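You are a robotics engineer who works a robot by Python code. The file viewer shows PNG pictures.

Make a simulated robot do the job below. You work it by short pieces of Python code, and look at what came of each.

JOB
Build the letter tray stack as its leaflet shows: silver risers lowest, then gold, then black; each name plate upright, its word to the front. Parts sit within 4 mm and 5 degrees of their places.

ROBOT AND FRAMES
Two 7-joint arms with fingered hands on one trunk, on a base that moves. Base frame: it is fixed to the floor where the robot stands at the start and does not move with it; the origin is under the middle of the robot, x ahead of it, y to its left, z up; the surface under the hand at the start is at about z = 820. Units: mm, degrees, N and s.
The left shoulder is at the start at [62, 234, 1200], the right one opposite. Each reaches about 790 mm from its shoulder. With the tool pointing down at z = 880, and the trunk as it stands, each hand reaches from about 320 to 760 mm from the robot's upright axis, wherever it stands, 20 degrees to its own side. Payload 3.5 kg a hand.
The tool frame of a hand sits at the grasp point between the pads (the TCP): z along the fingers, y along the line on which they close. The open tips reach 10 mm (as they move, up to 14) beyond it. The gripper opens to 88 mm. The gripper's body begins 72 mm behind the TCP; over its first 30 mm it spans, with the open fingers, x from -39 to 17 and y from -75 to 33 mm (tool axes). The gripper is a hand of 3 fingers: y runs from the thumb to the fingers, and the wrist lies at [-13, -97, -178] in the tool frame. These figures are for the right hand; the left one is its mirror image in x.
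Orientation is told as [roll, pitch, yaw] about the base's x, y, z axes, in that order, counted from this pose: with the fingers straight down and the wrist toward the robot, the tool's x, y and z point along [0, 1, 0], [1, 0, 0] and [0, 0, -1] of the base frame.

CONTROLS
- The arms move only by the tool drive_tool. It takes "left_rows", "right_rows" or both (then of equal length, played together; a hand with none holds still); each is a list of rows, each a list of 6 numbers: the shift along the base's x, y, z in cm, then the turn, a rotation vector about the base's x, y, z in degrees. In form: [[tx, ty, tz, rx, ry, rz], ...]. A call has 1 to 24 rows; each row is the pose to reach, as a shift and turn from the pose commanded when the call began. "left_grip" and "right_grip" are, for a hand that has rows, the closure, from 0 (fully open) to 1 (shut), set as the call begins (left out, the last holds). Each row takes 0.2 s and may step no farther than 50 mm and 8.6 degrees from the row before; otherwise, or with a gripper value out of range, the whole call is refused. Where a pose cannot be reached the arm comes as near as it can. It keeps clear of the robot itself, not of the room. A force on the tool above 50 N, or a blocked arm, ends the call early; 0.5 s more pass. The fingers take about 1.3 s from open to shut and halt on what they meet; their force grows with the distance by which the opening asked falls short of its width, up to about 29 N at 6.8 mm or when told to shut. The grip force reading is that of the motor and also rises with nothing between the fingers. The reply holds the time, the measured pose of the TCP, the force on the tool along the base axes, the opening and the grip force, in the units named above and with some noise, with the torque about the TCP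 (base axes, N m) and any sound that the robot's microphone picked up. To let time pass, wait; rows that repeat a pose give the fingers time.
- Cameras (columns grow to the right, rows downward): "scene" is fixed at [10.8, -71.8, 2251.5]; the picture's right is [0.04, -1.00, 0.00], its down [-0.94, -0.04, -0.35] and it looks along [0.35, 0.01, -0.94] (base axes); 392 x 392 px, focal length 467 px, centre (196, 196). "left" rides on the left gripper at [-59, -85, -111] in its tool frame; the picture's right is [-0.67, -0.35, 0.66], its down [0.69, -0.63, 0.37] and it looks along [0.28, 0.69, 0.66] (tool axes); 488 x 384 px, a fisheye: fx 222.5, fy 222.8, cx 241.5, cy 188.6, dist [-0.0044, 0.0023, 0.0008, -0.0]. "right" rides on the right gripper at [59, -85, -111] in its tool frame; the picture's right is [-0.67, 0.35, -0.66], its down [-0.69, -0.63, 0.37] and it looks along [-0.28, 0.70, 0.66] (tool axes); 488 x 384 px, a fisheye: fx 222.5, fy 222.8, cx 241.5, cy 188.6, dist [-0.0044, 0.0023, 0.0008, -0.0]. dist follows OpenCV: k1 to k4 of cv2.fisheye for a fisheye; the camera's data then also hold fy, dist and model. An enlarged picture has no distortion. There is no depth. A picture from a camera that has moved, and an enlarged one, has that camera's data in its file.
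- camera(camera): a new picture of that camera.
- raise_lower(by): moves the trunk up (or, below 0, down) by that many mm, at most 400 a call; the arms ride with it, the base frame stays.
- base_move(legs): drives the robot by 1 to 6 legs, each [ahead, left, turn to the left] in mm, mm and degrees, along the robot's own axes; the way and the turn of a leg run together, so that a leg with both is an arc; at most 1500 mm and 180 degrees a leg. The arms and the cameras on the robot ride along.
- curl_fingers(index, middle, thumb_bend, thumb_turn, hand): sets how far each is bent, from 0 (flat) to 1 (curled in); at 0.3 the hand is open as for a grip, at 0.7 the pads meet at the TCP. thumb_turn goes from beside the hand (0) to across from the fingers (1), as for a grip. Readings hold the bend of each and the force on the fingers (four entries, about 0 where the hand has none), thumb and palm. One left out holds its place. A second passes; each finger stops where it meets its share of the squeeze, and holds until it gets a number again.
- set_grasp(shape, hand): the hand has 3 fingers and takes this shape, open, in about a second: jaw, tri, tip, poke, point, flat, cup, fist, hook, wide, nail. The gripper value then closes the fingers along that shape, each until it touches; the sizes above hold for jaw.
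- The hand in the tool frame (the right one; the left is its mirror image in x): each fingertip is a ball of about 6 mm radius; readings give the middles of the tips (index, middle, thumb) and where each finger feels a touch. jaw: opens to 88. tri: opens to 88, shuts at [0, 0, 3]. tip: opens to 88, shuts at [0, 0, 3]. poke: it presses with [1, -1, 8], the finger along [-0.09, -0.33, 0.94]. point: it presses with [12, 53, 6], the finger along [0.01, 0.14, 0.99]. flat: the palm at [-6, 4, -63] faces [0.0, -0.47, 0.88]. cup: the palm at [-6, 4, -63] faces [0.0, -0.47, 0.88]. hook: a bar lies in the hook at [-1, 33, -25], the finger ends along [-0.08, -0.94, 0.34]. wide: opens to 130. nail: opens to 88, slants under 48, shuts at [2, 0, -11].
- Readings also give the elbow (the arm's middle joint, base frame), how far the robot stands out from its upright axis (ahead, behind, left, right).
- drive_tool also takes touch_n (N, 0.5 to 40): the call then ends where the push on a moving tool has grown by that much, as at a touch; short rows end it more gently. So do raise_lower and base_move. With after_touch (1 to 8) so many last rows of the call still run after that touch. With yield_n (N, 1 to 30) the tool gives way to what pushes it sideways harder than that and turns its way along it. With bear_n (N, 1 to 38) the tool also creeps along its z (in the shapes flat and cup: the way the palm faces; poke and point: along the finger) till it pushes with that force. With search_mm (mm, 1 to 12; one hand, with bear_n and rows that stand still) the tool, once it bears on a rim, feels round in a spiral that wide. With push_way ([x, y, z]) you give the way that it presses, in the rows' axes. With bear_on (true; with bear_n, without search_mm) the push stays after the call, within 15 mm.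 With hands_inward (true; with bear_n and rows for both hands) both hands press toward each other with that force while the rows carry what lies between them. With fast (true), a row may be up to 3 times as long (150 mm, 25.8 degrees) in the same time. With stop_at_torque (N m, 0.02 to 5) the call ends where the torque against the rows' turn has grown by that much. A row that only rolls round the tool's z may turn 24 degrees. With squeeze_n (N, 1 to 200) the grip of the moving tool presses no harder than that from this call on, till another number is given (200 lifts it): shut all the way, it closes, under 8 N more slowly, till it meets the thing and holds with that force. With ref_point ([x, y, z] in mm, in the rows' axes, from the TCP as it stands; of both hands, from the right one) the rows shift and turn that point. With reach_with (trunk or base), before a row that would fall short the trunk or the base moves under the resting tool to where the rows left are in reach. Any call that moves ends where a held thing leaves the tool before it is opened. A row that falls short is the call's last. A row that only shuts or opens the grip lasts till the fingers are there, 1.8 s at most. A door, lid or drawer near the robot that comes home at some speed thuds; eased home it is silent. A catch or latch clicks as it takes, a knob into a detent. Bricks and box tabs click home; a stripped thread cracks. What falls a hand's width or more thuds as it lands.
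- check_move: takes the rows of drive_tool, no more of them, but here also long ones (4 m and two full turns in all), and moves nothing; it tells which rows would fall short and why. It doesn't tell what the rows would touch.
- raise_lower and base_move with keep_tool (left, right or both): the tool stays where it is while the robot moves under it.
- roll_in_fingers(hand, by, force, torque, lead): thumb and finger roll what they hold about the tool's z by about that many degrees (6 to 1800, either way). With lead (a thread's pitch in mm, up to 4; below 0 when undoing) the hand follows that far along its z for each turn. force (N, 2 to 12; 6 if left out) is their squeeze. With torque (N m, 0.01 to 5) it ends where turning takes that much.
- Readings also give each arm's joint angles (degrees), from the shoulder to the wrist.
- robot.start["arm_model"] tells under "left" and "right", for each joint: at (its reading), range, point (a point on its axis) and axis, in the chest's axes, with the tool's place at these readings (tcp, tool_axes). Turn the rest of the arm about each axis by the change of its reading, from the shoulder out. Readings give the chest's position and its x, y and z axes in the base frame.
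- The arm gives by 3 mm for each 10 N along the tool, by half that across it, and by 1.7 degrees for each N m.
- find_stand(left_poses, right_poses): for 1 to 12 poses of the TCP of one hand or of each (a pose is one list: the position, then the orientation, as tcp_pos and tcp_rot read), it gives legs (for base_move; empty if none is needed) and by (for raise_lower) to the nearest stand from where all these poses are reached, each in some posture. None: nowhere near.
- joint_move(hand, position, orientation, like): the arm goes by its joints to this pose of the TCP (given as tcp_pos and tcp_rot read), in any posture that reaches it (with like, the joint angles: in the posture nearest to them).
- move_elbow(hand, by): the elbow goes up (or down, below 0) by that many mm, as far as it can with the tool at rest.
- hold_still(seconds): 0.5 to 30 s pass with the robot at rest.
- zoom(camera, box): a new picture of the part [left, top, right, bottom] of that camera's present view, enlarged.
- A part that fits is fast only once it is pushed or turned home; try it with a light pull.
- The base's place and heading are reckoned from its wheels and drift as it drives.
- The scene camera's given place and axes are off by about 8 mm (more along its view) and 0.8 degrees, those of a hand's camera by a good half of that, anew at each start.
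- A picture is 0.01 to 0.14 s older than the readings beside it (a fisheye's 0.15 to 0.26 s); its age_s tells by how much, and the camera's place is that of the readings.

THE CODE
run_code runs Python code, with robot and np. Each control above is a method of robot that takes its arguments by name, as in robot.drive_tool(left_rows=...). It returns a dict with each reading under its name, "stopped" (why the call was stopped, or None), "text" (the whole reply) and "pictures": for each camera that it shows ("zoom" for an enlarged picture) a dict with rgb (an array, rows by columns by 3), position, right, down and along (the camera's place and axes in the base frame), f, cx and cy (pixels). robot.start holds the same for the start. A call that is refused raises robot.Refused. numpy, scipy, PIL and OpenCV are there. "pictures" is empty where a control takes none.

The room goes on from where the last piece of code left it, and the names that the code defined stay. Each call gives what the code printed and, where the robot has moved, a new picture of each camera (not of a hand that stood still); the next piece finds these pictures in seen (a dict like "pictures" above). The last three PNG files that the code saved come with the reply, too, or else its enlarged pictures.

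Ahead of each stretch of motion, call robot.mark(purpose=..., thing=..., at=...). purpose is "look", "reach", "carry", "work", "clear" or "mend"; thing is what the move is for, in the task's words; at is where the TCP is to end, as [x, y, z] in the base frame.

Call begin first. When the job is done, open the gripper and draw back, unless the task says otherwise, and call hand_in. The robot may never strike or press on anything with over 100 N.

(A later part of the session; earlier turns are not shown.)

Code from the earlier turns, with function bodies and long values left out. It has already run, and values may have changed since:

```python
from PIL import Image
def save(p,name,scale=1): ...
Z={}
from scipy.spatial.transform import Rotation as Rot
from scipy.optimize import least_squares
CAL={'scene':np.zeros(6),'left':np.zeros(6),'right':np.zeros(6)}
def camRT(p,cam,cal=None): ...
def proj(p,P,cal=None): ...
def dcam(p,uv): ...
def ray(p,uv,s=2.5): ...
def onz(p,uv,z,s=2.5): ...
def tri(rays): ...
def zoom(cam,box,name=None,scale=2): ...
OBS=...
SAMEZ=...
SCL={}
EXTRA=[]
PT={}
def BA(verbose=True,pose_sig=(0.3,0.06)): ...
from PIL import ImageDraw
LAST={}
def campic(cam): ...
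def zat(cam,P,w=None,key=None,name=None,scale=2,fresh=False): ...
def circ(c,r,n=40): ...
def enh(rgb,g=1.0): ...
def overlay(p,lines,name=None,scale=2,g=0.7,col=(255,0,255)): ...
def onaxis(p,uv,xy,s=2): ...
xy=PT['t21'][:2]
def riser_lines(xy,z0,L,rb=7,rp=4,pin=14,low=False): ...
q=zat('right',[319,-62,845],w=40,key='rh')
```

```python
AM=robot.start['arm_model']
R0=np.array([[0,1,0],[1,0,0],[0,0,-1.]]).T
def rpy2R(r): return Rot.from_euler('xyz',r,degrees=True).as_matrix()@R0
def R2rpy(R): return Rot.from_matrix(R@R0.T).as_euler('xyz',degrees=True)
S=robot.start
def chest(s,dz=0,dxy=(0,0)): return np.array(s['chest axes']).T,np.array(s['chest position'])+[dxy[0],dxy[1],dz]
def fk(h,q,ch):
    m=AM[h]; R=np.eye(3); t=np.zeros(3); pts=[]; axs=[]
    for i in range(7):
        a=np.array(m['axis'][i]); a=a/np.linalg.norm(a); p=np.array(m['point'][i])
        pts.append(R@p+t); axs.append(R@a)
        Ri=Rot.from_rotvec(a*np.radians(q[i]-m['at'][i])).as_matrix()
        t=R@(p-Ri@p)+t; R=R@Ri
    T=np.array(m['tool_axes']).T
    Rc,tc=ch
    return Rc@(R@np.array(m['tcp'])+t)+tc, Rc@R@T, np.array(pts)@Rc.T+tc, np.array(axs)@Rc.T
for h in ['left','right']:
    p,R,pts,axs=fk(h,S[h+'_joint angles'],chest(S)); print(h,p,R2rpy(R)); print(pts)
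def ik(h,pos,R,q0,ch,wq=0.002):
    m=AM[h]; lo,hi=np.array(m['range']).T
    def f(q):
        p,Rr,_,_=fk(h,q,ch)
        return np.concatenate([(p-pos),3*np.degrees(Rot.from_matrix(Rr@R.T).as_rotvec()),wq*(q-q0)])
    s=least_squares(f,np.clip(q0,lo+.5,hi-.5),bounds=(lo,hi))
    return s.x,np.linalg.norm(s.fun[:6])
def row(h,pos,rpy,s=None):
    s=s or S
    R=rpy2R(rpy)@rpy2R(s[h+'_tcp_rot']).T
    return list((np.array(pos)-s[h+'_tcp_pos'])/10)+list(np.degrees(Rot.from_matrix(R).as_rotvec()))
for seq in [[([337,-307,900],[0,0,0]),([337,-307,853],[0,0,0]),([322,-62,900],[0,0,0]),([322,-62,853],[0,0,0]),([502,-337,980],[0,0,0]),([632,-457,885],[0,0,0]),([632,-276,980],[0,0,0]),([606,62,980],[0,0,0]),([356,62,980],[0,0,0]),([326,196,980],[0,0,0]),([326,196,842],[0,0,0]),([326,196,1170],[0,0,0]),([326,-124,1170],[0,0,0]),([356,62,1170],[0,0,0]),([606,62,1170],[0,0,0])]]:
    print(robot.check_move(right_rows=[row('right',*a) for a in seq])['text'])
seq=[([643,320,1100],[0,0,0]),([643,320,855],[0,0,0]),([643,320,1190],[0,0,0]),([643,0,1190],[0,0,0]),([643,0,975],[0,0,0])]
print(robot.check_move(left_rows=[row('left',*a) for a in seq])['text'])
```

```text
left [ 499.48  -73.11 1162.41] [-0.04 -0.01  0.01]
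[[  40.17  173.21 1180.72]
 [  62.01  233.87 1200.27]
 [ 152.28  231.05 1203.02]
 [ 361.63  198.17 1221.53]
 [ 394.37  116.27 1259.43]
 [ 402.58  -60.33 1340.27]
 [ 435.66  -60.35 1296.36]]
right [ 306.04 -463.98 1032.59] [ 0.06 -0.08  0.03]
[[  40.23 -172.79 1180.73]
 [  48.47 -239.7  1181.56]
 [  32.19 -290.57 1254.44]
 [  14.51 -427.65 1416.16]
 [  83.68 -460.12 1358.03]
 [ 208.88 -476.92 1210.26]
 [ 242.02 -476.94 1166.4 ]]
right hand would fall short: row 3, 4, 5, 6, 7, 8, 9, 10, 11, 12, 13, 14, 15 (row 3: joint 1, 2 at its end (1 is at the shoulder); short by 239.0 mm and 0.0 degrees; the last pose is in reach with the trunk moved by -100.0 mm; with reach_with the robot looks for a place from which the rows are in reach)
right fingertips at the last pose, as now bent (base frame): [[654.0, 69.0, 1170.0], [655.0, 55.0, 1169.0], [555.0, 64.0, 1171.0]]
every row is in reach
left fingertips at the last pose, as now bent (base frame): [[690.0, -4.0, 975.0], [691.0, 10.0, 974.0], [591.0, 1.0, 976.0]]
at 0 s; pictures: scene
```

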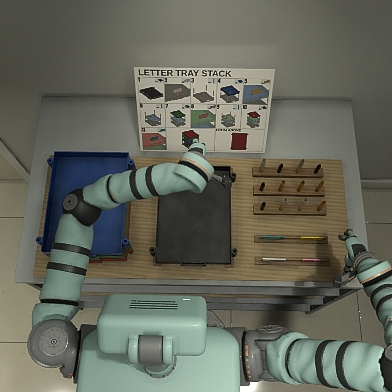

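```python
def rodr(a,th):
    K=np.array([[0,-a[2],a[1]],[a[2],0,-a[0]],[-a[1],a[0],0]]); return np.eye(3)+np.sin(th)*K+(1-np.cos(th))*K@K
MM={h:dict(a=np.array(AM[h]['axis'])/np.linalg.norm(AM[h]['axis'],axis=1)[:,None],p=np.array(AM[h]['point']),at=np.array(AM[h]['at']),T=np.array(AM[h]['tool_axes']).T,tcp=np.array(AM[h]['tcp']),lo=np.array(AM[h]['range'])[:,0],hi=np.array(AM[h]['range'])[:,1]) for h in AM}
def fk(h,q,ch):
    m=MM[h]; R=np.eye(3); t=np.zeros(3); pts=np.zeros((7,3)); axs=np.zeros((7,3)); d=np.radians(np.array(q)-m['at'])
    for i in range(7):
        a=m['a'][i]; p=m['p'][i]; pts[i]=R@p+t; axs[i]=R@a
        Ri=rodr(a,d[i]); t=R@(p-Ri@p)+t; R=R@Ri
    Rc,tc=ch
    return Rc@(R@m['tcp']+t)+tc, Rc@R@m['T'], pts@Rc.T+tc, axs@Rc.T
def jac(p,pts,axs): return np.vstack([np.cross(axs,p-pts).T*np.pi/180,3*axs.T])
def ik(h,pos,R,q0,ch,it=60):
    m=MM[h]; q=np.array(q0,float)
    for k in range(it):
        p,Rr,pts,axs=fk(h,q,ch)
        e=np.concatenate([pos-p,3*np.degrees(Rot.from_matrix(R@Rr.T).as_rotvec())])
        if np.linalg.norm(e)<0.05: break
        J=jac(p,pts,axs); 
        for _ in range(2):
            dq=J.T@np.linalg.solve(J@J.T+0.05*np.eye(6),e)
            bl=((q<=m['lo']+1e-6)&(dq<0))|((q>=m['hi']-1e-6)&(dq>0))
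            if not bl.any(): break
            J=J.copy(); J[:,bl]=0
        dq*=min(1,25/np.abs(dq).max()); q=np.clip(q+dq,m['lo'],m['hi'])
    return q,np.linalg.norm(e)
rng=np.random.default_rng(0)
def allsol(h,pos,rpy,ch,n=150):
    out=[]
    for i in range(n):
        q,e=ik(h,np.array(pos,float),rpy2R(rpy),rng.uniform(MM[h]['lo'],MM[h]['hi']),ch,40)
        if e<0.5 and all(np.abs(q-o).max()>18 for o in out): out.append(q)
    return sorted(out,key=lambda q:(np.sign(q[5]),fk(h,q,ch)[2][3][2]))
np.set_printoptions(precision=0)
for pos in [[337,-307,853],[322,-62,853],[356,62,920],[632,-457,885],[326,196,842],[326,-124,1170]]:
    print(pos)
    for q in allsol('right',pos,[0,0,0],chest(S)): print('   ',q,fk('right',q,chest(S))[2][3])
np.set_printoptions(precision=2)
```

```text
[337, -307, 853]
    [   0.  -14.   27.  139.   47. -116.   10.] [  37. -179.  884.]
    [  -8.    9.   13.  138.   52. -108.   31.] [  -8. -296.  887.]
    [-11.  28.   4. 138.  52. -98.  45.] [ -18. -382.  920.]
    [ -9.  60. -11. 138.  48. -81.  70.] [  15. -498. 1024.]
    [ 100.  -21.  147.  139.   15. -103.  -84.] [ 304.  -62. 1141.]
    [  72.   91. -113.  140.   21.  -60.  122.] [ 163. -519. 1223.]
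    [  97.   83. -143.  139.   13.  -60.  139.] [ 208. -492. 1259.]
    [-66. 147.  20. 134.  10. -54. 156.] [ 229. -435. 1294.]
    [ -9.  11.  12. 138. 164. 107. 145.] [  -9. -303.  889.]
    [  5. -21.  33. 139. 146. 118. 104.] [  57. -146.  894.]
    [ 98. -23. 145. 139. 130. 104.  33.] [ 298.  -57. 1132.]
    [  89.   87. -134.  139.  164.   60.  -80.] [ 190. -504. 1245.]
    [-66. 147.  20. 134. 161.  54. -53.] [ 229. -435. 1294.]
[322, -62, 853]
    [   3.    4.  -42.  133.   19. -122.   76.] [  50. -244.  878.]
    [  24.   24.  -56.  134.   45. -135.  115.] [ 162. -330.  916.]
    [-17. -22. -34. 131.  -6. -97.  34.] [ -36. -112.  918.]
    [  39.   32.  -68.  134.   56. -135.  134.] [ 228. -355.  966.]
    [  72.   37.  -97.  134.   65. -120.  159.] [ 330. -334. 1096.]
    [  94.   30. -116.  134.   64. -104.  172.] [ 362. -271. 1190.]
    [ 117.   14. -133.  133.   59.  -82. -172.] [ 346. -160. 1277.]
    [ 145.  -21. -146.  132.   38.  -51. -134.] [ 214.   11. 1305.]
    [  4.   5. -42. 133. 115. 123. 172.] [  52. -246.  878.]
    [  20.   20.  -53.  133.  121.  134. -172.] [ 136. -316.  902.]
    [-14. -17. -34. 132. 114. 102. 157.] [ -26. -136.  905.]
    [  39.   32.  -68.  134.  134.  136. -148.] [ 226. -354.  964.]
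    [  74.   36.  -98.  134.  164.  119. -101.] [ 334. -330. 1104.]
    [ 126.    3. -139.  133. -164.   70.  -21.] [ 314.  -98. 1303.]
[356, 62, 920]
    [  24.  -14.  -46.  114.   28. -143.   95.] [ 140. -136.  913.]
    [  15.  -23.  -43.  114.    8. -130.   75.] [  94. -101.  917.]
    [  67.   14.  -71.  116.   85. -145.  155.] [ 326. -226. 1047.]
    [ 100.   18.  -96.  116.   85. -106.  160.] [ 362. -194. 1212.]
    [ 117.   14. -108.  116.   84.  -86.  162.] [ 342. -152. 1286.]
    [ 134.    5. -121.  115.   83.  -62.  165.] [ 290.  -91. 1347.]
    [ 170.  -23. -137.  114.   57.  -13. -166.] [ 122.   33. 1350.]
    [ 155.  -10. -132.  115.   77.  -33.  172.] [ 195.  -12. 1371.]
    [ 18. -20. -44. 114.  94. 135. 162.] [ 111. -114.  914.]
    [ 37.  -3. -52. 115.  99. 158. 168.] [ 207. -179.  931.]
    [  52.    7.  -61.  116.  118.  160. -172.] [ 276. -212.  980.]
    [  72.   16.  -75.  116.  158.  139. -130.] [ 338. -226. 1073.]
    [ 108.   17. -102.  116. -154.   97.  -78.] [ 356. -177. 1247.]
    [ 131.    7. -119.  116. -133.   67.  -52.] [ 301. -103. 1338.]
    [ 164.  -18. -135.  114. -121.   20.   -9.] [ 149.   18. 1362.]
[632, -457, 885]
    [ 52.  22.  41.  56.  33. -87.  -6.] [ 290. -327. 1016.]
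    [ 46.  34.  15.  55.  53. -81.   6.] [ 265. -380. 1020.]
    [ 45.  44.  -5.  55.  66. -73.  12.] [ 254. -416. 1042.]
    [ 64.  13.  70.  56.   9. -86. -23.] [ 321. -279. 1045.]
    [ 49.  55. -31.  56.  80. -61.  17.] [ 249. -446. 1081.]
    [ 58.  63. -57.  56.  93. -48.  18.] [ 255. -458. 1125.]
    [ 84.  14. 113.  56. -28. -71. -50.] [ 356. -255. 1127.]
    [ 76.  66. -95.  56. 114. -32.  12.] [ 273. -451. 1178.]
    [ 94.  21. 139.  56. -52. -56. -63.] [ 361. -273. 1180.]
    [  93.   60. -135.   56.  164.  -18.  -20.] [ 301. -417. 1222.]
    [ 53.  21.  42.  56. 161.  87. 122.] [ 292. -324. 1017.]
    [  45.   42.   -2.   55. -158.   74.  150.] [ 255. -410. 1037.]
    [ 67.  12.  77.  56. 135.  84. 104.] [ 328. -270. 1055.]
    [ 77.  12.  99.  56. 121.  77.  95.] [ 347. -255. 1097.]
    [  54.   60.  -46.   56. -120.   53.  170.] [ 251. -455. 1106.]
    [ 88.  16. 122.  56. 107.  66.  89.] [ 359. -258. 1147.]
    [ 96.  24. 145.  56.  93.  52.  86.] [ 361. -282. 1193.]
    [  83.   65. -110.   56.  -66.   26.  172.] [ 282. -442. 1197.]
    [  90.   62. -127.   56.  -41.   20.  161.] [ 295. -427. 1215.]
    [  95.   58. -141.   56.  -11.   18.  142.] [ 307. -409. 1227.]
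[326, 196, 842]
    [  34.  -23.  -60.   80.   20. -122.  110.] [159. -85. 946.]
    [  54.  -15.  -72.   81.   49. -128.  133.] [ 238. -102.  986.]
    [  76.  -11.  -86.   81.   70. -118.  148.] [ 294.  -93. 1063.]
    [ 107.  -14. -107.   81.   87.  -88.  155.] [ 296.  -42. 1186.]
    [ 123.  -20. -116.   80.   96.  -69.  155.] [ 259.   -5. 1235.]
    [  34.  -23.  -60.   80.  115.  123. -155.] [160. -86. 946.]
    [  72.  -11.  -83.   81.  164.  121. -117.] [ 286.  -97. 1047.]
    [  96.  -12. -100.   81. -159.  100.  -87.] [ 306.  -64. 1145.]
    [ 130.  -23. -120.   80. -113.   61.  -59.] [ 237.   10. 1249.]
[326, -124, 1170]
    [  91.   56.  -36.  142.  156. -158.  168.] [ 313. -395. 1252.]
    [  99.   63.  -45.  143.  141. -136.  150.] [ 290. -411. 1289.]
    [ -64.  144.  112.  135.  125. -110.  127.] [ 214. -423. 1335.]
    [ 117.   72.  -66.  143.  129. -111.  135.] [ 245. -424. 1350.]
    [-37. 142.  84. 135. 124. -90. 117.] [ 168. -415. 1389.]
    [ 152.   74. -107.  144.  119.  -81.  120.] [ 171. -406. 1431.]
    [-10. 147.  57. 136. 126. -70. 107.] [ 115. -386. 1435.]
    [ 170.   68. -127.  143.  117.  -65.  113.] [ 128. -377. 1469.]
    [  97.   62.  -42.  143. -145.  141. -136.] [ 296. -408. 1281.]
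    [ 113.   71.  -61.  143. -126.  116. -120.] [ 254. -423. 1339.]
    [ -48.  142.   96.  135. -116.   98. -118.] [ 188. -421. 1367.]
    [ 129.   74.  -79.  144. -117.  100. -113.] [ 220. -422. 1380.]
    [ -20.  144.   67.  136. -100.   78. -113.] [ 138. -400. 1417.]
    [ 169.   68. -127.  143.  -99.   66. -103.] [ 129. -378. 1468.]
at 0 s; pictures: none, as the robot has not moved
```

```python
def tool(s,h): return rpy2R(s[h+'_tcp_rot']),np.array(s[h+'_tcp_pos'],float)
def ball(p,C,r=6,n=40):
    R,t=camRT(p,p['cam']); d=C-t; d/=np.linalg.norm(d); a=np.cross(d,[0,0,1.]); a/=np.linalg.norm(a); b=np.cross(d,a)
    th=np.linspace(0,2*np.pi,n+1); return C+r*(np.outer(np.cos(th),a)+np.outer(np.sin(th),b))
r=robot.camera(camera='right'); print(r.keys()); print(r['text'])
R,t=tool(S,'right')
tips=np.array([[5,49.4,2.2],[-9,50,3],[0,-50.2,0.8]])@R.T+t
q=zat('right',tips[:2].mean(0),w=60,key='rf0'); overlay(q,[ball(q,c) for c in tips[:2]],'a.png',2,g=0.5)
q=zat('right',tips[2],w=60,key='rt0'); overlay(q,[ball(q,tips[2])],'b.png',2,g=0.5)
for h in ['left','right']:
    R,t=tool(S,h); p=LAST[h]; print(h,(p['position']-t)@R, p['right']@R,p['down']@R,p['along']@R)
```

```text
dict_keys(['stopped', 'text', 'taken', 'pictures'])
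taken
left [ -59.96  -86.28 -110.4 ] [-0.67 -0.35  0.66] [ 0.68 -0.63  0.37] [0.29 0.7  0.66]
right [  59.25  -84.39 -110.9 ] [-0.67  0.35 -0.66] [-0.69 -0.63  0.37] [-0.28  0.7   0.66]
at 0 s; pictures: a.png, b.png
```

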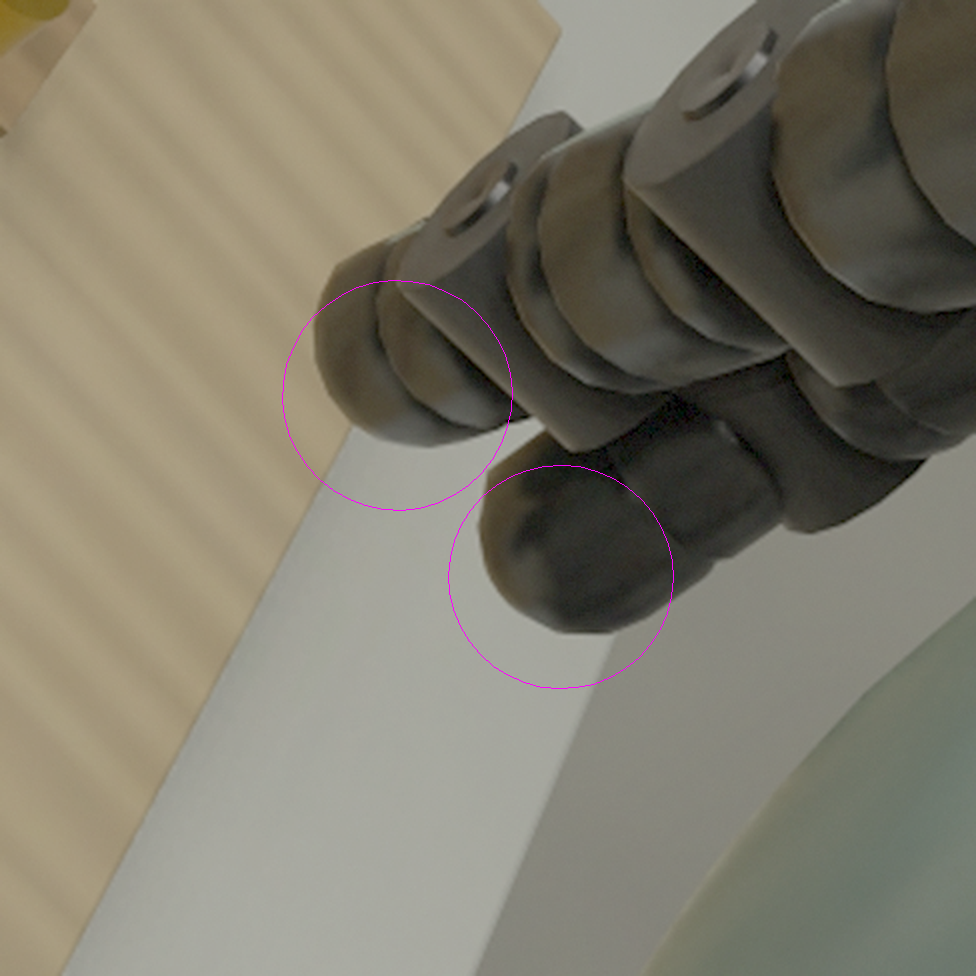

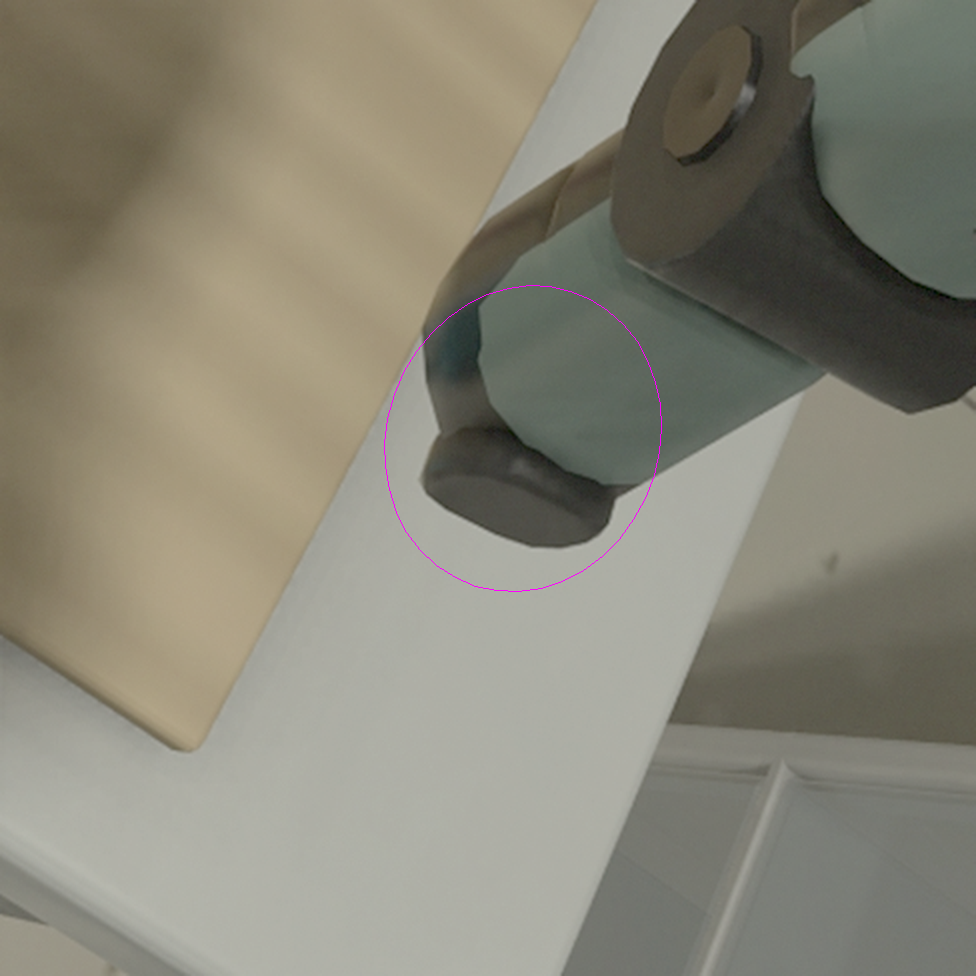

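```python
MOUNT={}
for h,sx in [('right',1),('left',-1)]:
    Rm=np.array([[-0.67,0.35*sx,-0.66*sx],[-0.685*sx,-0.63,0.367],[-0.283*sx,0.695,0.66]]).T
    U,_,Vt=np.linalg.svd(Rm); MOUNT[h]=(U@Vt,np.array([59.*sx,-85,-111]))
def toolc(p):
    "tool pose from the camera's given pose"
    Rc,tc=camRT(p,p['cam'],np.zeros(6)); Rm,tm=MOUNT[p['cam']]; R=Rc@Rm.T; return R,tc-R@tm
for h in ['right','left']:
    R,t=toolc(LAST[h]); print(h,t,R2rpy(R),S[h+'_tcp_pos'],S[h+'_tcp_rot'])
R,t=toolc(LAST['left'])
tips=np.array([[-5,49.4,2.2],[9,50,3],[0,-50.2,0.8]])@R.T+t
q=zat('left',tips[:2].mean(0),w=60,key='lf0'); overlay(q,[ball(q,c) for c in tips[:2]],'a.png',2,g=0.5)
q=zat('left',tips[2],w=60,key='lt0'); overlay(q,[ball(q,tips[2])],'b.png',2,g=0.5)
def manifold(h,pos,rpy,q0,ch,step=12,n=40):
    R=rpy2R(rpy); pos=np.array(pos,float); q0,e=ik(h,pos,R,q0,ch); out=[q0]; m=MM[h]
    if e>0.5: return []
    for sg in (1,-1):
        q=q0.copy(); prev=None
        for k in range(n):
            p,_,pts,axs=fk(h,q,ch); nv=np.linalg.svd(jac(p,pts,axs))[2][-1]
            nv=nv*(np.sign(nv@prev) if prev is not None else sg*np.sign(nv[2])); prev=nv
            qn=q+step*nv
            if (qn<m['lo']).any() or (qn>m['hi']).any(): break
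            q,e=ik(h,pos,R,qn,ch)
            if e>0.5: break
            out.append(q) if sg>0 else out.insert(0,q)
    return out
np.set_printoptions(precision=0)
for pos in [[337,-307,950],[337,-307,853]]:
    print(pos)
    for q in manifold('right',pos,[0,0,0],[-9,60,-11,138,48,-81,70],chest(S),step=20): print('   ',q,fk('right',q,chest(S))[2][3])
np.set_printoptions(precision=2)
```

```text
right [ 309.38 -465.93 1029.66] [0.22 0.08 0.03] [308.4, -466.6, 1029.7] [0.1, 0.2, -0.1]
left [ 501.76  -75.53 1159.83] [ 0.04  0.08 -0.  ] [502.9, -74.6, 1160.3] [0.1, 0.2, -0.1]
[337, -307, 950]
[337, -307, 853]
    [  96.   84. -142.  139.   14.  -60.  138.] [ 206. -493. 1257.]
    [  86.   88. -129.  140.   17.  -60.  130.] [ 184. -508. 1240.]
    [  74.   91. -115.  140.   21.  -60.  123.] [ 166. -518. 1225.]
    [  62.   92. -101.  140.   24.  -61.  118.] [ 151. -524. 1212.]
    [ 49.  93. -87. 140.  27. -62. 113.] [ 137. -529. 1198.]
    [ 37.  92. -72. 140.  30. -63. 108.] [ 123. -533. 1184.]
    [ 24.  90. -58. 140.  33. -64. 103.] [ 108. -536. 1166.]
    [ 13.  86. -44. 139.  37. -66.  97.] [  90. -537. 1144.]
    [  3.  80. -31. 139.  41. -69.  89.] [  67. -534. 1113.]
    [ -4.  71. -20. 138.  45. -74.  80.] [  41. -523. 1072.]
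    [ -9.  60. -11. 138.  48. -81.  70.] [  15. -498. 1024.]
    [-11.  47.  -4. 138.  51. -88.  59.] [  -6. -458.  976.]
    [-11.  33.   2. 138.  52. -96.  49.] [ -16. -405.  933.]
    [ -10.   19.    8.  138.   52. -103.   39.] [ -15. -342.  901.]
    [  -7.    5.   15.  138.   51. -109.   28.] [  -2. -275.  883.]
    [  -3.   -8.   22.  138.   49. -114.   17.] [  21. -212.  880.]
    [   3.  -19.   31.  139.   46. -117.    5.] [  50. -157.  890.]
at 0 s; pictures: a.png, b.png
```

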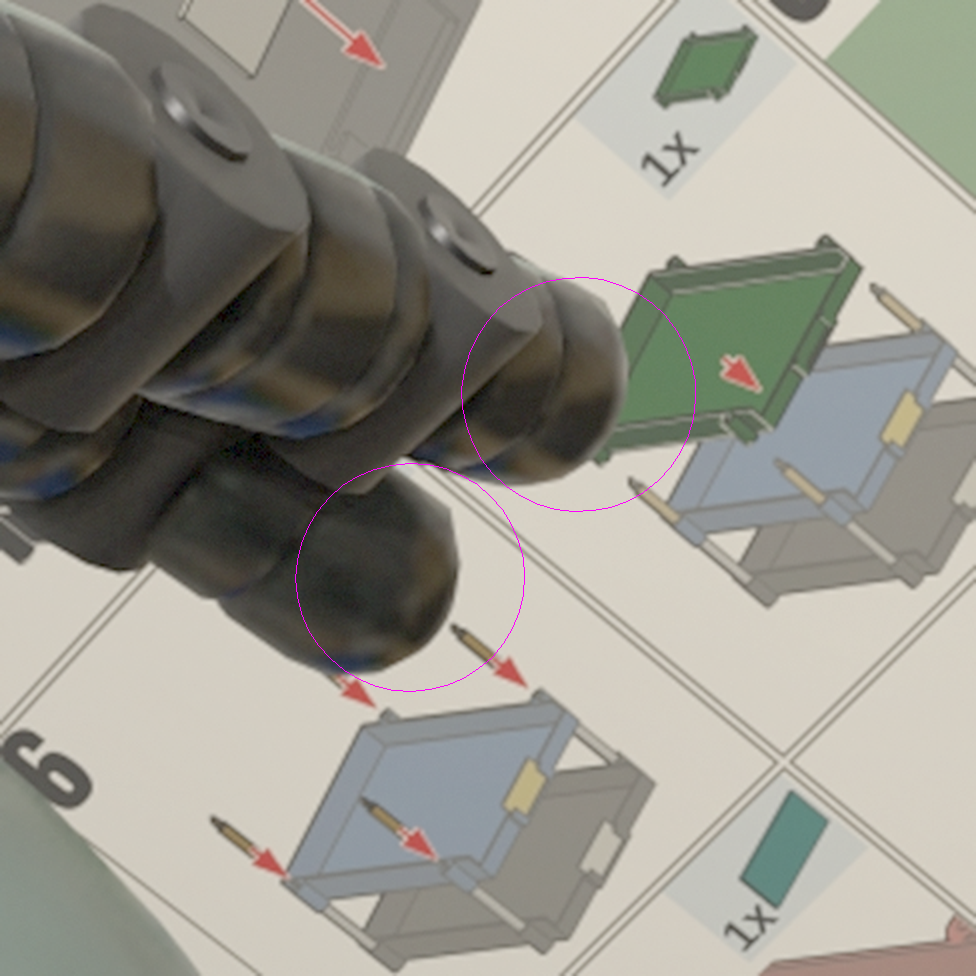

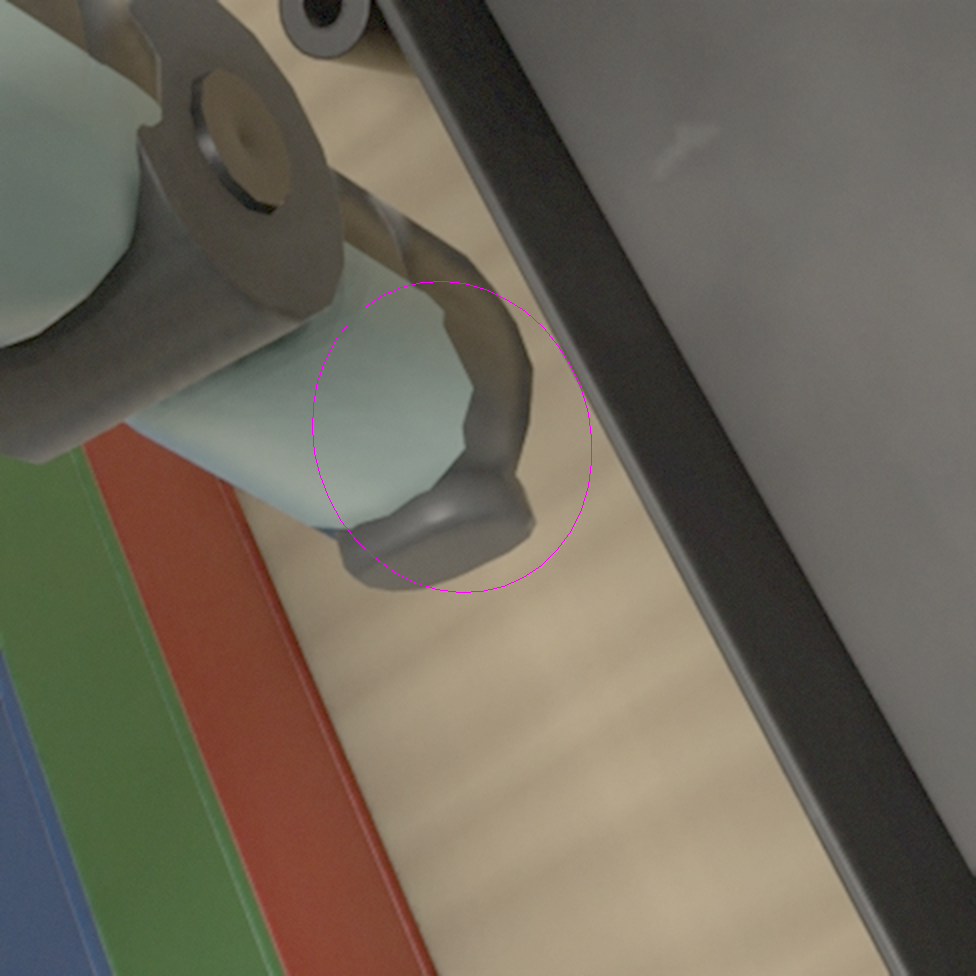

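```python
def margin(h,q): m=MM[h]; return np.minimum(q-m['lo'],m['hi']-q)
seedsR=[[60,35,-85,125,60,-125,140],[30,70,-50,135,40,-80,100],[50,50,-20,60,70,-70,15],[80,-5,-85,85,70,-118,148],[100,60,-50,140,140,-130,150],[50,40,-50,90,60,-90,80]]
def best(h,pos,rpy,ch,seeds):
    sols=[]
    for s0 in seeds:
        q,e=ik(h,np.array(pos,float),rpy2R(rpy),s0,ch)
        if e<0.5 and q[5]<0 and q[1]<107:
            sols=manifold(h,pos,rpy,q,ch,step=15,n=15); break
    if not sols: return None
    sc=[min(margin(h,q)[[0,1,2,4,5,6]].min(),30)+0.001*fk(h,q,ch)[2][3][2] for q in sols]; q=sols[int(np.argmax(sc))]
    ez=[fk(h,q,ch)[2][3][2] for q in sols]
    return q,fk(h,q,ch)[2][3],min(ez),max(ez)
KR={'IN':([337,-307,853],[0,0,0]),'INup':([337,-307,920],[0,0,0]),'FILEup':([337,-428,950],[0,0,0]),'h1':([322,-62,853],[0,0,0]),'h2':([322,-62,990],[0,0,0]),'h3':([322,-62,1090],[0,0,0]),'h4':([322,-62,1185],[0,0,0]),
't03':([632,-457,880],[0,0,-20]),'t00':([632,-276,915],[0,0,0]),'BL1':([606,62,935],[0,0,15]),'BL3':([606,62,1150],[0,0,15]),'FL1':([356,62,935],[0,0,15]),'FR1':([356,-186,950],[0,0,15]),'FR2':([356,-186,1050],[0,0,30]),'FR3':([356,-186,1150],[0,0,15]),
'pickR':([326,205,842],[0,12,0]),'pickB':([326,205,922],[0,12,0]),'up':([326,205,1170],[0,12,0]),'putB':([324,-115,970],[0,12,0]),'putG':([324,-115,1070],[0,12,0]),'putR':([324,-115,1160],[0,12,0])}
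np.set_printoptions(precision=0)
for dxy in [(0,0),(-35,0)]:
    print(dxy)
    for k,(pos,rpy) in KR.items(): print('  ',k,best('right',pos,rpy,chest(S,0,dxy),seedsR))
KL={'pickR':([643,311,858],[0,-12,0]),'pickB':([643,311,938],[0,-12,0]),'up':([643,311,1186],[0,-12,0]),'putB':([641,-9,976],[0,-12,0]),'putR':([641,-9,1180],[0,-12,0])}
seedsL=[[80,20,-60,70,90,-110,100],[50,40,-20,60,70,-70,15],[98,18,-48,85,103,-138,125]]
for dxy in [(0,0),(-35,0)]:
    print(dxy)
    for k,(pos,rpy) in KL.items(): print('  ',k,best('left',pos,rpy,chest(S,0,dxy),seedsL))
np.set_printoptions(precision=2)
print(rpy2R([0,12,0]))
```

```text
(0, 0)
   IN (array([  71.,   91., -112.,  140.,   22.,  -60.,  122.]), array([ 162., -519., 1222.]), np.float64(880.3761488207402), np.float64(1258.0790625748207))
   INup None
   FILEup (array([-33.,  76.,  29., 131.,  79., -65.,  47.]), array([ -32., -532., 1138.]), np.float64(899.6121139534087), np.float64(1238.937900662384))
   h1 (array([  47.,   35.,  -75.,  134.,   60., -133.,  142.]), array([ 259., -358.,  996.]), np.float64(878.2235412459409), np.float64(1185.145268684384))
   h2 None
   h3 (array([  97.,   46.,  -61.,  144.,  126., -138.,  166.]), array([ 341., -338., 1256.]), np.float64(1231.8306281156442), np.float64(1255.708222885127))
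   h4 (array([ 136.,   61.,  -82.,  136.,  128., -100.,  136.]), array([ 242., -357., 1415.]), np.float64(1306.8439625594772), np.float64(1488.5446504976871))
   t03 (array([  83.,   64., -109.,   62.,   90.,  -33.,   61.]), array([ 286., -438., 1199.]), np.float64(999.8022433741121), np.float64(1233.5773765658464))
   t00 (array([  97.,   57., -115.,   80.,   80.,  -35.,   71.]), array([ 314., -395., 1243.]), np.float64(977.6026215886538), np.float64(1279.846616264009))
   BL1 (array([ 107.,   16., -113.,   64.,   92.,  -45.,   81.]), array([ 357., -179., 1239.]), np.float64(1023.7753635497679), np.float64(1282.9143343409328))
   BL3 (array([ 128.,   23., -111.,   60.,  127.,  -60.,   63.]), array([ 319., -183., 1357.]), np.float64(1148.2191451101453), np.float64(1386.029676219703))
   FL1 (array([  97.,   24.,  -92.,  121.,   77., -100.,  141.]), array([ 365., -229., 1204.]), np.float64(911.9704507241211), np.float64(1387.552617701825))
   FR1 None
   FR2 None
   FR3 (array([ 136.,   93., -103.,  144.,  110.,  -74.,   86.]), array([ 145., -483., 1352.]), np.float64(1140.7155965998752), np.float64(1395.2611085465999))
   pickR (array([ 92., -10., -93.,  75.,  87., -95., 140.]), array([ 311.,  -76., 1130.]), np.float64(971.3585735512354), np.float64(1252.730375130462))
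   pickB (array([104.,  -5., -88.,  82.,  99., -98., 143.]), array([ 322.,  -78., 1197.]), np.float64(1006.5127523379031), np.float64(1329.1102638365146))
   up (array([ 133.,    7.,  -75.,   77.,  134., -110.,  134.]), array([ 282.,  -95., 1363.]), np.float64(1250.1037553375781), np.float64(1442.616255754525))
   putB (array([  57.,   47.,  -51.,  144.,  110., -146.,  149.]), array([ 287., -400., 1075.]), np.float64(1051.4064128125835), np.float64(1075.2378388512752))
   putG (array([ 134.,   65., -108.,  144.,  107.,  -75.,  125.]), array([ 244., -382., 1395.]), np.float64(1148.6685393028708), np.float64(1497.7598322469717))
   putR (array([138.,  72., -95., 136., 131., -89., 116.]), array([ 211., -405., 1405.]), np.float64(1242.1599420863593), np.float64(1478.8640957821208))
(-35, 0)
   IN (array([  74.,   88., -110.,  134.,   27.,  -57.,  118.]), array([ 144., -513., 1220.]), np.float64(878.5097420212144), np.float64(1261.310930858571))
   INup (array([  90.,   97., -115.,  141.,   41.,  -57.,  108.]), array([ 112., -517., 1263.]), np.float64(883.0399844142348), np.float64(1301.6950452705023))
   FILEup (array([-35.,  94.,  23., 125.,  75., -49.,  54.]), array([ -16., -540., 1212.]), np.float64(904.7248039947619), np.float64(1254.5249983494966))
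   h1 (array([  59.,   38.,  -82.,  129.,   60., -120.,  141.]), array([ 263., -359., 1050.]), np.float64(879.5778533796457), np.float64(1234.1131212594175))
   h2 (array([  96.,   46.,  -87.,  140.,   90., -113.,  154.]), array([ 307., -341., 1238.]), np.float64(1068.9176467061493), np.float64(1438.5022312481342))
   h3 (array([ 139.,   52., -108.,  139.,  100.,  -77.,  138.]), array([ 221., -317., 1423.]), np.float64(1196.1144825404092), np.float64(1498.1991492189547))
   h4 (array([134.,  61., -86., 131., 123., -97., 129.]), array([ 213., -358., 1409.]), np.float64(1263.4122969069865), np.float64(1487.004750446321))
   t03 (array([  81.,   55., -107.,   45.,  105.,  -34.,   44.]), array([ 275., -406., 1174.]), np.float64(1040.1101637265579), np.float64(1201.5366284092652))
   t00 (array([  96.,   51., -116.,   67.,   94.,  -32.,   57.]), array([ 296., -369., 1230.]), np.float64(1005.4203114785184), np.float64(1266.7317876190702))
   BL1 (array([ 104.,   11., -113.,   48.,  103.,  -44.,   66.]), array([ 320., -159., 1216.]), np.float64(1060.996439647065), np.float64(1246.385731019956))
   BL3 (array([ 122.,   18., -103.,   44.,  126.,  -67.,   55.]), array([ 298., -163., 1319.]), np.float64(1187.1438962368738), np.float64(1344.7750747627324))
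   FL1 (array([ 115.,   22., -109.,  115.,   73.,  -73.,  140.]), array([ 314., -195., 1292.]), np.float64(920.134331482035), np.float64(1381.5289894772288))
   FR1 (array([ 103.,   76., -115.,  141.,   51.,  -62.,  112.]), array([ 211., -459., 1283.]), np.float64(892.9510161521316), np.float64(1350.3235078635098))
   FR2 (array([ 116.,   89., -108.,  140.,   83.,  -51.,   69.]), array([ 148., -485., 1319.]), np.float64(985.5447640805593), np.float64(1376.4498213060551))
   FR3 (array([ 138.,   89., -109.,  137.,  107.,  -69.,   81.]), array([ 124., -471., 1364.]), np.float64(1130.465280752438), np.float64(1417.407104128837))
   pickR (array([ 93.,  -9., -93.,  69.,  87., -90., 132.]), array([ 278.,  -78., 1135.]), np.float64(984.6830771235907), np.float64(1243.6684099172433))
   pickB (array([106.,  -4., -91.,  77.,  99., -92., 135.]), array([ 288.,  -80., 1205.]), np.float64(1020.9213164557752), np.float64(1317.4009709279637))
   up (array([ 131.,    7.,  -75.,   71.,  132., -111.,  128.]), array([ 255.,  -94., 1350.]), np.float64(1237.7028323960735), np.float64(1429.376308237596))
   putB (array([ 118.,   55., -115.,  138.,   82.,  -70.,  133.]), array([ 268., -358., 1336.]), np.float64(1025.3807328938535), np.float64(1427.5240724918483))
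   putG (array([ 136.,   63., -114.,  137.,  106.,  -69.,  117.]), array([ 210., -374., 1401.]), np.float64(1141.2858285255434), np.float64(1484.723497193596))
   putR (array([ 139.,   70., -100.,  130.,  128.,  -85.,  109.]), array([ 182., -397., 1407.]), np.float64(1221.897875687225), np.float64(1483.1888569629116))
(0, 0)
   pickR (array([  86.,   57., -115.,   78.,   32.,  -26.,  109.]), array([ 308.,  410., 1196.]), np.float64(945.663520973475), np.float64(1235.8669918580752))
   pickB (array([  95.,   65., -114.,   85.,   50.,  -30.,   92.]), array([ 291.,  427., 1245.]), np.float64(964.1797241168764), np.float64(1294.637983534605))
   up (array([ 123.,   73., -112.,   83.,  104.,  -50.,   53.]), array([ 243.,  426., 1350.]), np.float64(1107.3765153237146), np.float64(1401.6696542365885))
   putB (array([ 110.,   22., -114.,   72.,   75.,  -55.,  112.]), array([ 356.,  206., 1265.]), np.float64(1012.6061176229917), np.float64(1310.928246941806))
   putR (array([ 131.,   29., -114.,   68.,  108.,  -60.,   88.]), array([ 310.,  207., 1376.]), np.float64(1135.097735430603), np.float64(1407.0358172773565))
(-35, 0)
   pickR (array([  83.,   52., -109.,   65.,   46.,  -22.,   89.]), array([ 284.,  392., 1174.]), np.float64(971.269992175346), np.float64(1217.690350768842))
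   pickB (array([  90.,   60., -107.,   74.,   62.,  -29.,   76.]), array([ 271.,  412., 1222.]), np.float64(988.8645582272712), np.float64(1278.3854588320492))
   up (array([ 121.,   66., -114.,   71.,  112.,  -47.,   44.]), array([ 234.,  400., 1347.]), np.float64(1131.4022488448697), np.float64(1389.644937792239))
   putB (array([ 108.,   18., -115.,   59.,   80.,  -50.,  101.]), array([ 323.,  189., 1246.]), np.float64(1043.0230794901227), np.float64(1281.5494302602292))
   putR (array([ 128.,   23., -115.,   54.,  114.,  -59.,   77.]), array([ 287.,  185., 1352.]), np.float64(1166.9795277311803), np.float64(1375.3382224220254))
[[ 0.    0.98 -0.21]
 [ 1.    0.    0.  ]
 [ 0.   -0.21 -0.98]]
at 0 s; pictures: none, as the robot has not moved
```

```python
LOG=[]
def upd(r,show=True,hands=('right',)):
    global S
    S=r; LOG.append({k:v for k,v in r.items() if k!='pictures'}); LAST.clear()
    for c,p in r.get('pictures',{}).items():
        if c in CAL: p['cam']=c
    if show:
        print('t',r['clock'],'stopped:',r['stopped'])
        for h in hands:
            print(' ',h,r[h+'_tcp_pos'],r[h+'_tcp_rot'],'F',r[h+'_contact_force'],'T',r[h+'_ft_torque'],'w',r[h+'_gripper_width'],'g',r[h+'_grasp_force'],'\n     q',r[h+'_joint angles'],'elb',r[h+'_elbow'],'ff',r[h+'_finger forces'],'tips',r[h+'_fingertips'])
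        ex=[k for k in r if k not in robot.start]
        for k in ex: print('   ',k,r[k])
    return r
robot.mark(purpose='reach',thing='white name plate IN (step back for elbow room)',at=[263,-467,1030])
r=upd(robot.base_move(legs=[[-45,0,0]]),hands=('left','right')); print(r['text'])
```

```text
t 1.5 stopped: None
  left [454.7, -75.6, 1162.3] [0.1, 0.0, 0.0] F [0.4, 1.1, -0.2] T [0.01, 0.01, 0.0] w 87.6 g 0.0 
     q [97.9, 17.7, -48.4, 85.1, 103.0, -137.9, 125.0] elb [315.3, 198.3, 1221.9] ff [0.0, 0.0, 0.1, 0.1, 0.0, 0.1] tips [[-5.1, 49.3, 2.4], [9.2, 49.7, 2.9], [0.0, -50.5, 0.9]]
  right [260.5, -466.2, 1030.7] [0.1, -0.1, 0.0] F [-0.7, 0.4, -0.8] T [0.0, 0.0, 0.0] w 87.6 g 0.0 
     q [24.0, 146.9, -59.2, 132.8, -2.6, 7.1, 120.6] elb [-29.2, -428.0, 1415.8] ff [0.0, 0.1, 0.1, 0.1, 0.1, 0.0] tips [[4.8, 49.5, 2.1], [-8.8, 50.6, 3.2], [-0.9, -49.8, 0.3]]
clock: 1.5
left_tcp_pos: [454.7, -75.6, 1162.3]
left_tcp_rot: [0.1, 0.0, 0.0]
left_contact_force: [0.4, 1.1, -0.2]
left_ft_torque: [0.01, 0.01, 0.0]
left_gripper_width: 87.6
left_grasp_force: 0.0
left_shape: jaw
left_bend: [0.3, 0.3, 0.3, 0.97]
left_finger forces: [0.0, 0.0, 0.1, 0.1, 0.0, 0.1]
left_fingertips: [[-5.1, 49.3, 2.4], [9.2, 49.7, 2.9], [0.0, -50.5, 0.9]]
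left_joint angles: [97.9, 17.7, -48.4, 85.1, 103.0, -137.9, 125.0]
left_elbow: [315.3, 198.3, 1221.9]
right_tcp_pos: [260.5, -466.2, 1030.7]
right_tcp_rot: [0.1, -0.1, 0.0]
right_contact_force: [-0.7, 0.4, -0.8]
right_ft_torque: [0.0, 0.0, 0.0]
right_gripper_width: 87.6
right_grasp_force: 0.0
right_shape: jaw
right_bend: [0.3, 0.3, 0.3, 0.97]
right_finger forces: [0.0, 0.1, 0.1, 0.1, 0.1, 0.0]
right_fingertips: [[4.8, 49.5, 2.1], [-8.8, 50.6, 3.2], [-0.9, -49.8, 0.3]]
right_joint angles: [24.0, 146.9, -59.2, 132.8, -2.6, 7.1, 120.6]
right_elbow: [-29.2, -428.0, 1415.8]
trunk travel left (down, up): [-260.0, 195.0]
robot x, y, heading: [-42.5, 3.3, -0.1]
stands out: [563.0, 246.0, 300.0, 535.0]
chest position: [-44.5, -2.3, 1183.1]
chest axes: [[0.9949, -0.0005, -0.1005], [0.0006, 1.0, 0.0015], [0.1005, -0.0016, 0.9949]]
at 2 s; pictures: scene, right, left
```

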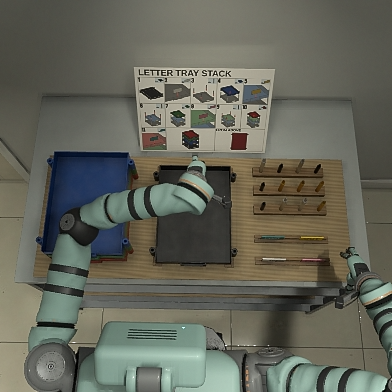

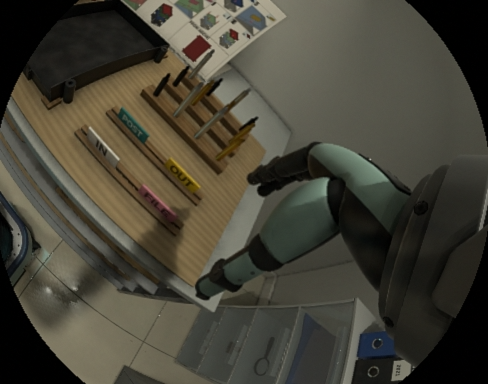

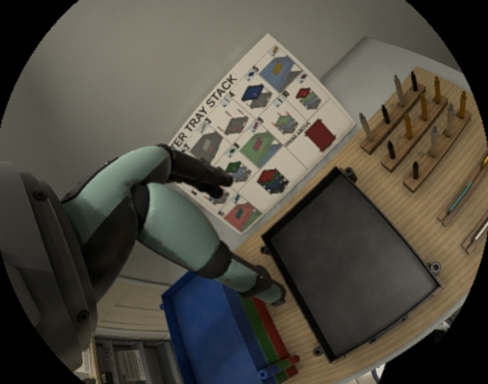

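```python
for h in ['right','left']:
    p=campic(h); R,t=toolc(p); print(h,p['position'],t,R2rpy(R))
q0=np.array(S['right_joint angles']); ch=chest(S)
np.set_printoptions(precision=0)
tgt=[337,-307,945]
for q in manifold('right',tgt,[0,0,0],[60,97,-85,138,50,-55,95],ch,step=15):
    path=np.array([fk('right',q0+(q-q0)*s,ch)[0] for s in np.linspace(0,1,21)])
    a,b=path[0],path[-1]; dev=np.linalg.norm(np.cross(path-a,(b-a)/np.linalg.norm(b-a)),axis=1).max()
    print(q,fk('right',q,ch)[2][3],'dev',round(dev),'minz',round(path[:,2].min()),path[10])
np.set_printoptions(precision=2)
```

```text
right [ 176.7 -406.9 1140.8] [ 261.81 -465.44 1029.64] [ 0.26 -0.07 -0.03]
left [ 368.8 -135.2 1274.1] [ 453.86  -76.09 1163.2 ] [ 0.04 -0.04  0.02]
[ 122.   92. -146.  139.   41.  -50.  112.] [ 115. -497. 1311.] dev 29 minz 941 [ 324. -384.  966.]
[ 114.   95. -136.  140.   45.  -53.  107.] [ 106. -506. 1296.] dev 32 minz 944 [ 324. -396.  972.]
[ 104.   97. -125.  140.   48.  -55.  104.] [  99. -512. 1283.] dev 35 minz 945 [ 325. -405.  978.]
[  95.   98. -114.  140.   50.  -56.  102.] [  94. -517. 1273.] dev 37 minz 945 [ 325. -410.  982.]
[  85.   99. -103.  141.   52.  -58.  100.] [  90. -520. 1264.] dev 38 minz 945 [ 327. -412.  986.]
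[ 76.  99. -92. 141.  54. -59.  99.] [  86. -523. 1255.] dev 40 minz 945 [ 328. -413.  988.]
[ 66.  99. -81. 141.  56. -61.  97.] [  83. -526. 1247.] dev 41 minz 945 [ 331. -412.  990.]
[ 56.  99. -70. 141.  58. -62.  96.] [  79. -528. 1238.] dev 43 minz 945 [ 333. -410.  991.]
[ 46.  98. -59. 140.  59. -64.  94.] [  75. -531. 1227.] dev 44 minz 945 [ 337. -406.  991.]
[ 37.  96. -48. 140.  61. -66.  92.] [  71. -533. 1214.] dev 45 minz 945 [ 341. -401.  990.]
[ 28.  94. -38. 139.  63. -70.  90.] [  65. -536. 1197.] dev 47 minz 945 [ 345. -395.  987.]
[ 20.  89. -27. 139.  66. -74.  88.] [  59. -537. 1172.] dev 48 minz 945 [ 351. -387.  984.]
[ 14.  83. -18. 139.  68. -80.  84.] [  51. -535. 1139.] dev 50 minz 945 [ 357. -378.  981.]
[ 10.  75. -11. 138.  71. -88.  81.] [  44. -528. 1099.] dev 53 minz 945 [ 365. -368.  978.]
[  8.  66.  -5. 138.  73. -97.  77.] [  38. -512. 1055.] dev 57 minz 945 [ 373. -358.  976.]
[   7.   56.   -0.  138.   74. -106.   74.] [  36. -488. 1011.] dev 62 minz 945 [ 382. -347.  976.]
[   7.   46.    4.  138.   76. -116.   70.] [  37. -456.  972.] dev 69 minz 945 [ 392. -337.  979.]
[   8.   36.    8.  138.   77. -125.   67.] [  42. -417.  939.] dev 78 minz 945 [ 402. -327.  985.]
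[  10.   25.   12.  138.   77. -134.   63.] [  51. -372.  913.] dev 91 minz 945 [ 412. -317.  995.]
[  13.   15.   17.  139.   76. -143.   59.] [  63. -323.  897.] dev 109 minz 945 [ 424. -307. 1010.]
[  16.    5.   22.  139.   74. -150.   53.] [  77. -273.  891.] dev 135 minz 945 [ 437. -298. 1033.]
[  20.   -3.   27.  139.   70. -154.   46.] [  93. -228.  894.] dev 167 minz 945 [ 450. -290. 1064.]
[  24.  -11.   33.  139.   65. -155.   37.] [ 108. -190.  903.] dev 204 minz 945 [ 461. -285. 1101.]
[  29.  -16.   38.  139.   58. -153.   28.] [ 122. -159.  916.] dev 242 minz 945 [ 469. -281. 1142.]
[  34.  -21.   44.  140.   51. -151.   18.] [ 134. -134.  931.] dev 279 minz 945 [ 472. -280. 1187.]
at 2 s; pictures: none, as the robot has not moved
```

```python
robot.mark(purpose='reach',thing='white name plate IN',at=[337,-307,855])
r=upd(robot.joint_move(hand='right',position=[337,-307,930],orientation=[0,0,0],like=[56,97,-70,140,52,-62,98]))
p=campic('right'); R,t=toolc(p); print(p['position'],t,R2rpy(R),S['chest position'])
q=zat('right',[337,-307,850],w=130,key='h1a'); overlay(q,[PT['inL'],PT['inR'],PT['tealL'],PT['tealR']],'a.png',2,g=0.8)
q=zat('right',[545,-340,890],w=110,key='h1b'); overlay(q,[PT[k] for k in PT if k[0]=='t' and len(k)==3],'b.png',2,g=0.8)
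```

```text
t 3.3 stopped: None
  right [338.9, -307.3, 927.9] [0.2, -0.1, 0.2] F [-0.4, -0.5, -0.2] T [0.0, 0.0, 0.01] w 87.6 g 0.1 
     q [53.0, 98.3, -69.8, 141.2, 53.3, -62.0, 97.9] elb [83.1, -530.0, 1230.2] ff [0.1, 0.0, 0.1, 0.0, 0.0, 0.1] tips [[4.8, 49.5, 2.1], [-8.8, 50.6, 3.2], [-0.9, -49.8, 0.3]]
[ 253.  -248.6 1038.2] [ 338.17 -306.95  926.99] [ 0.23 -0.02  0.13] [-39.6, -1.8, 1180.8]
at 3 s; pictures: scene, right, left, a.png, b.png
```

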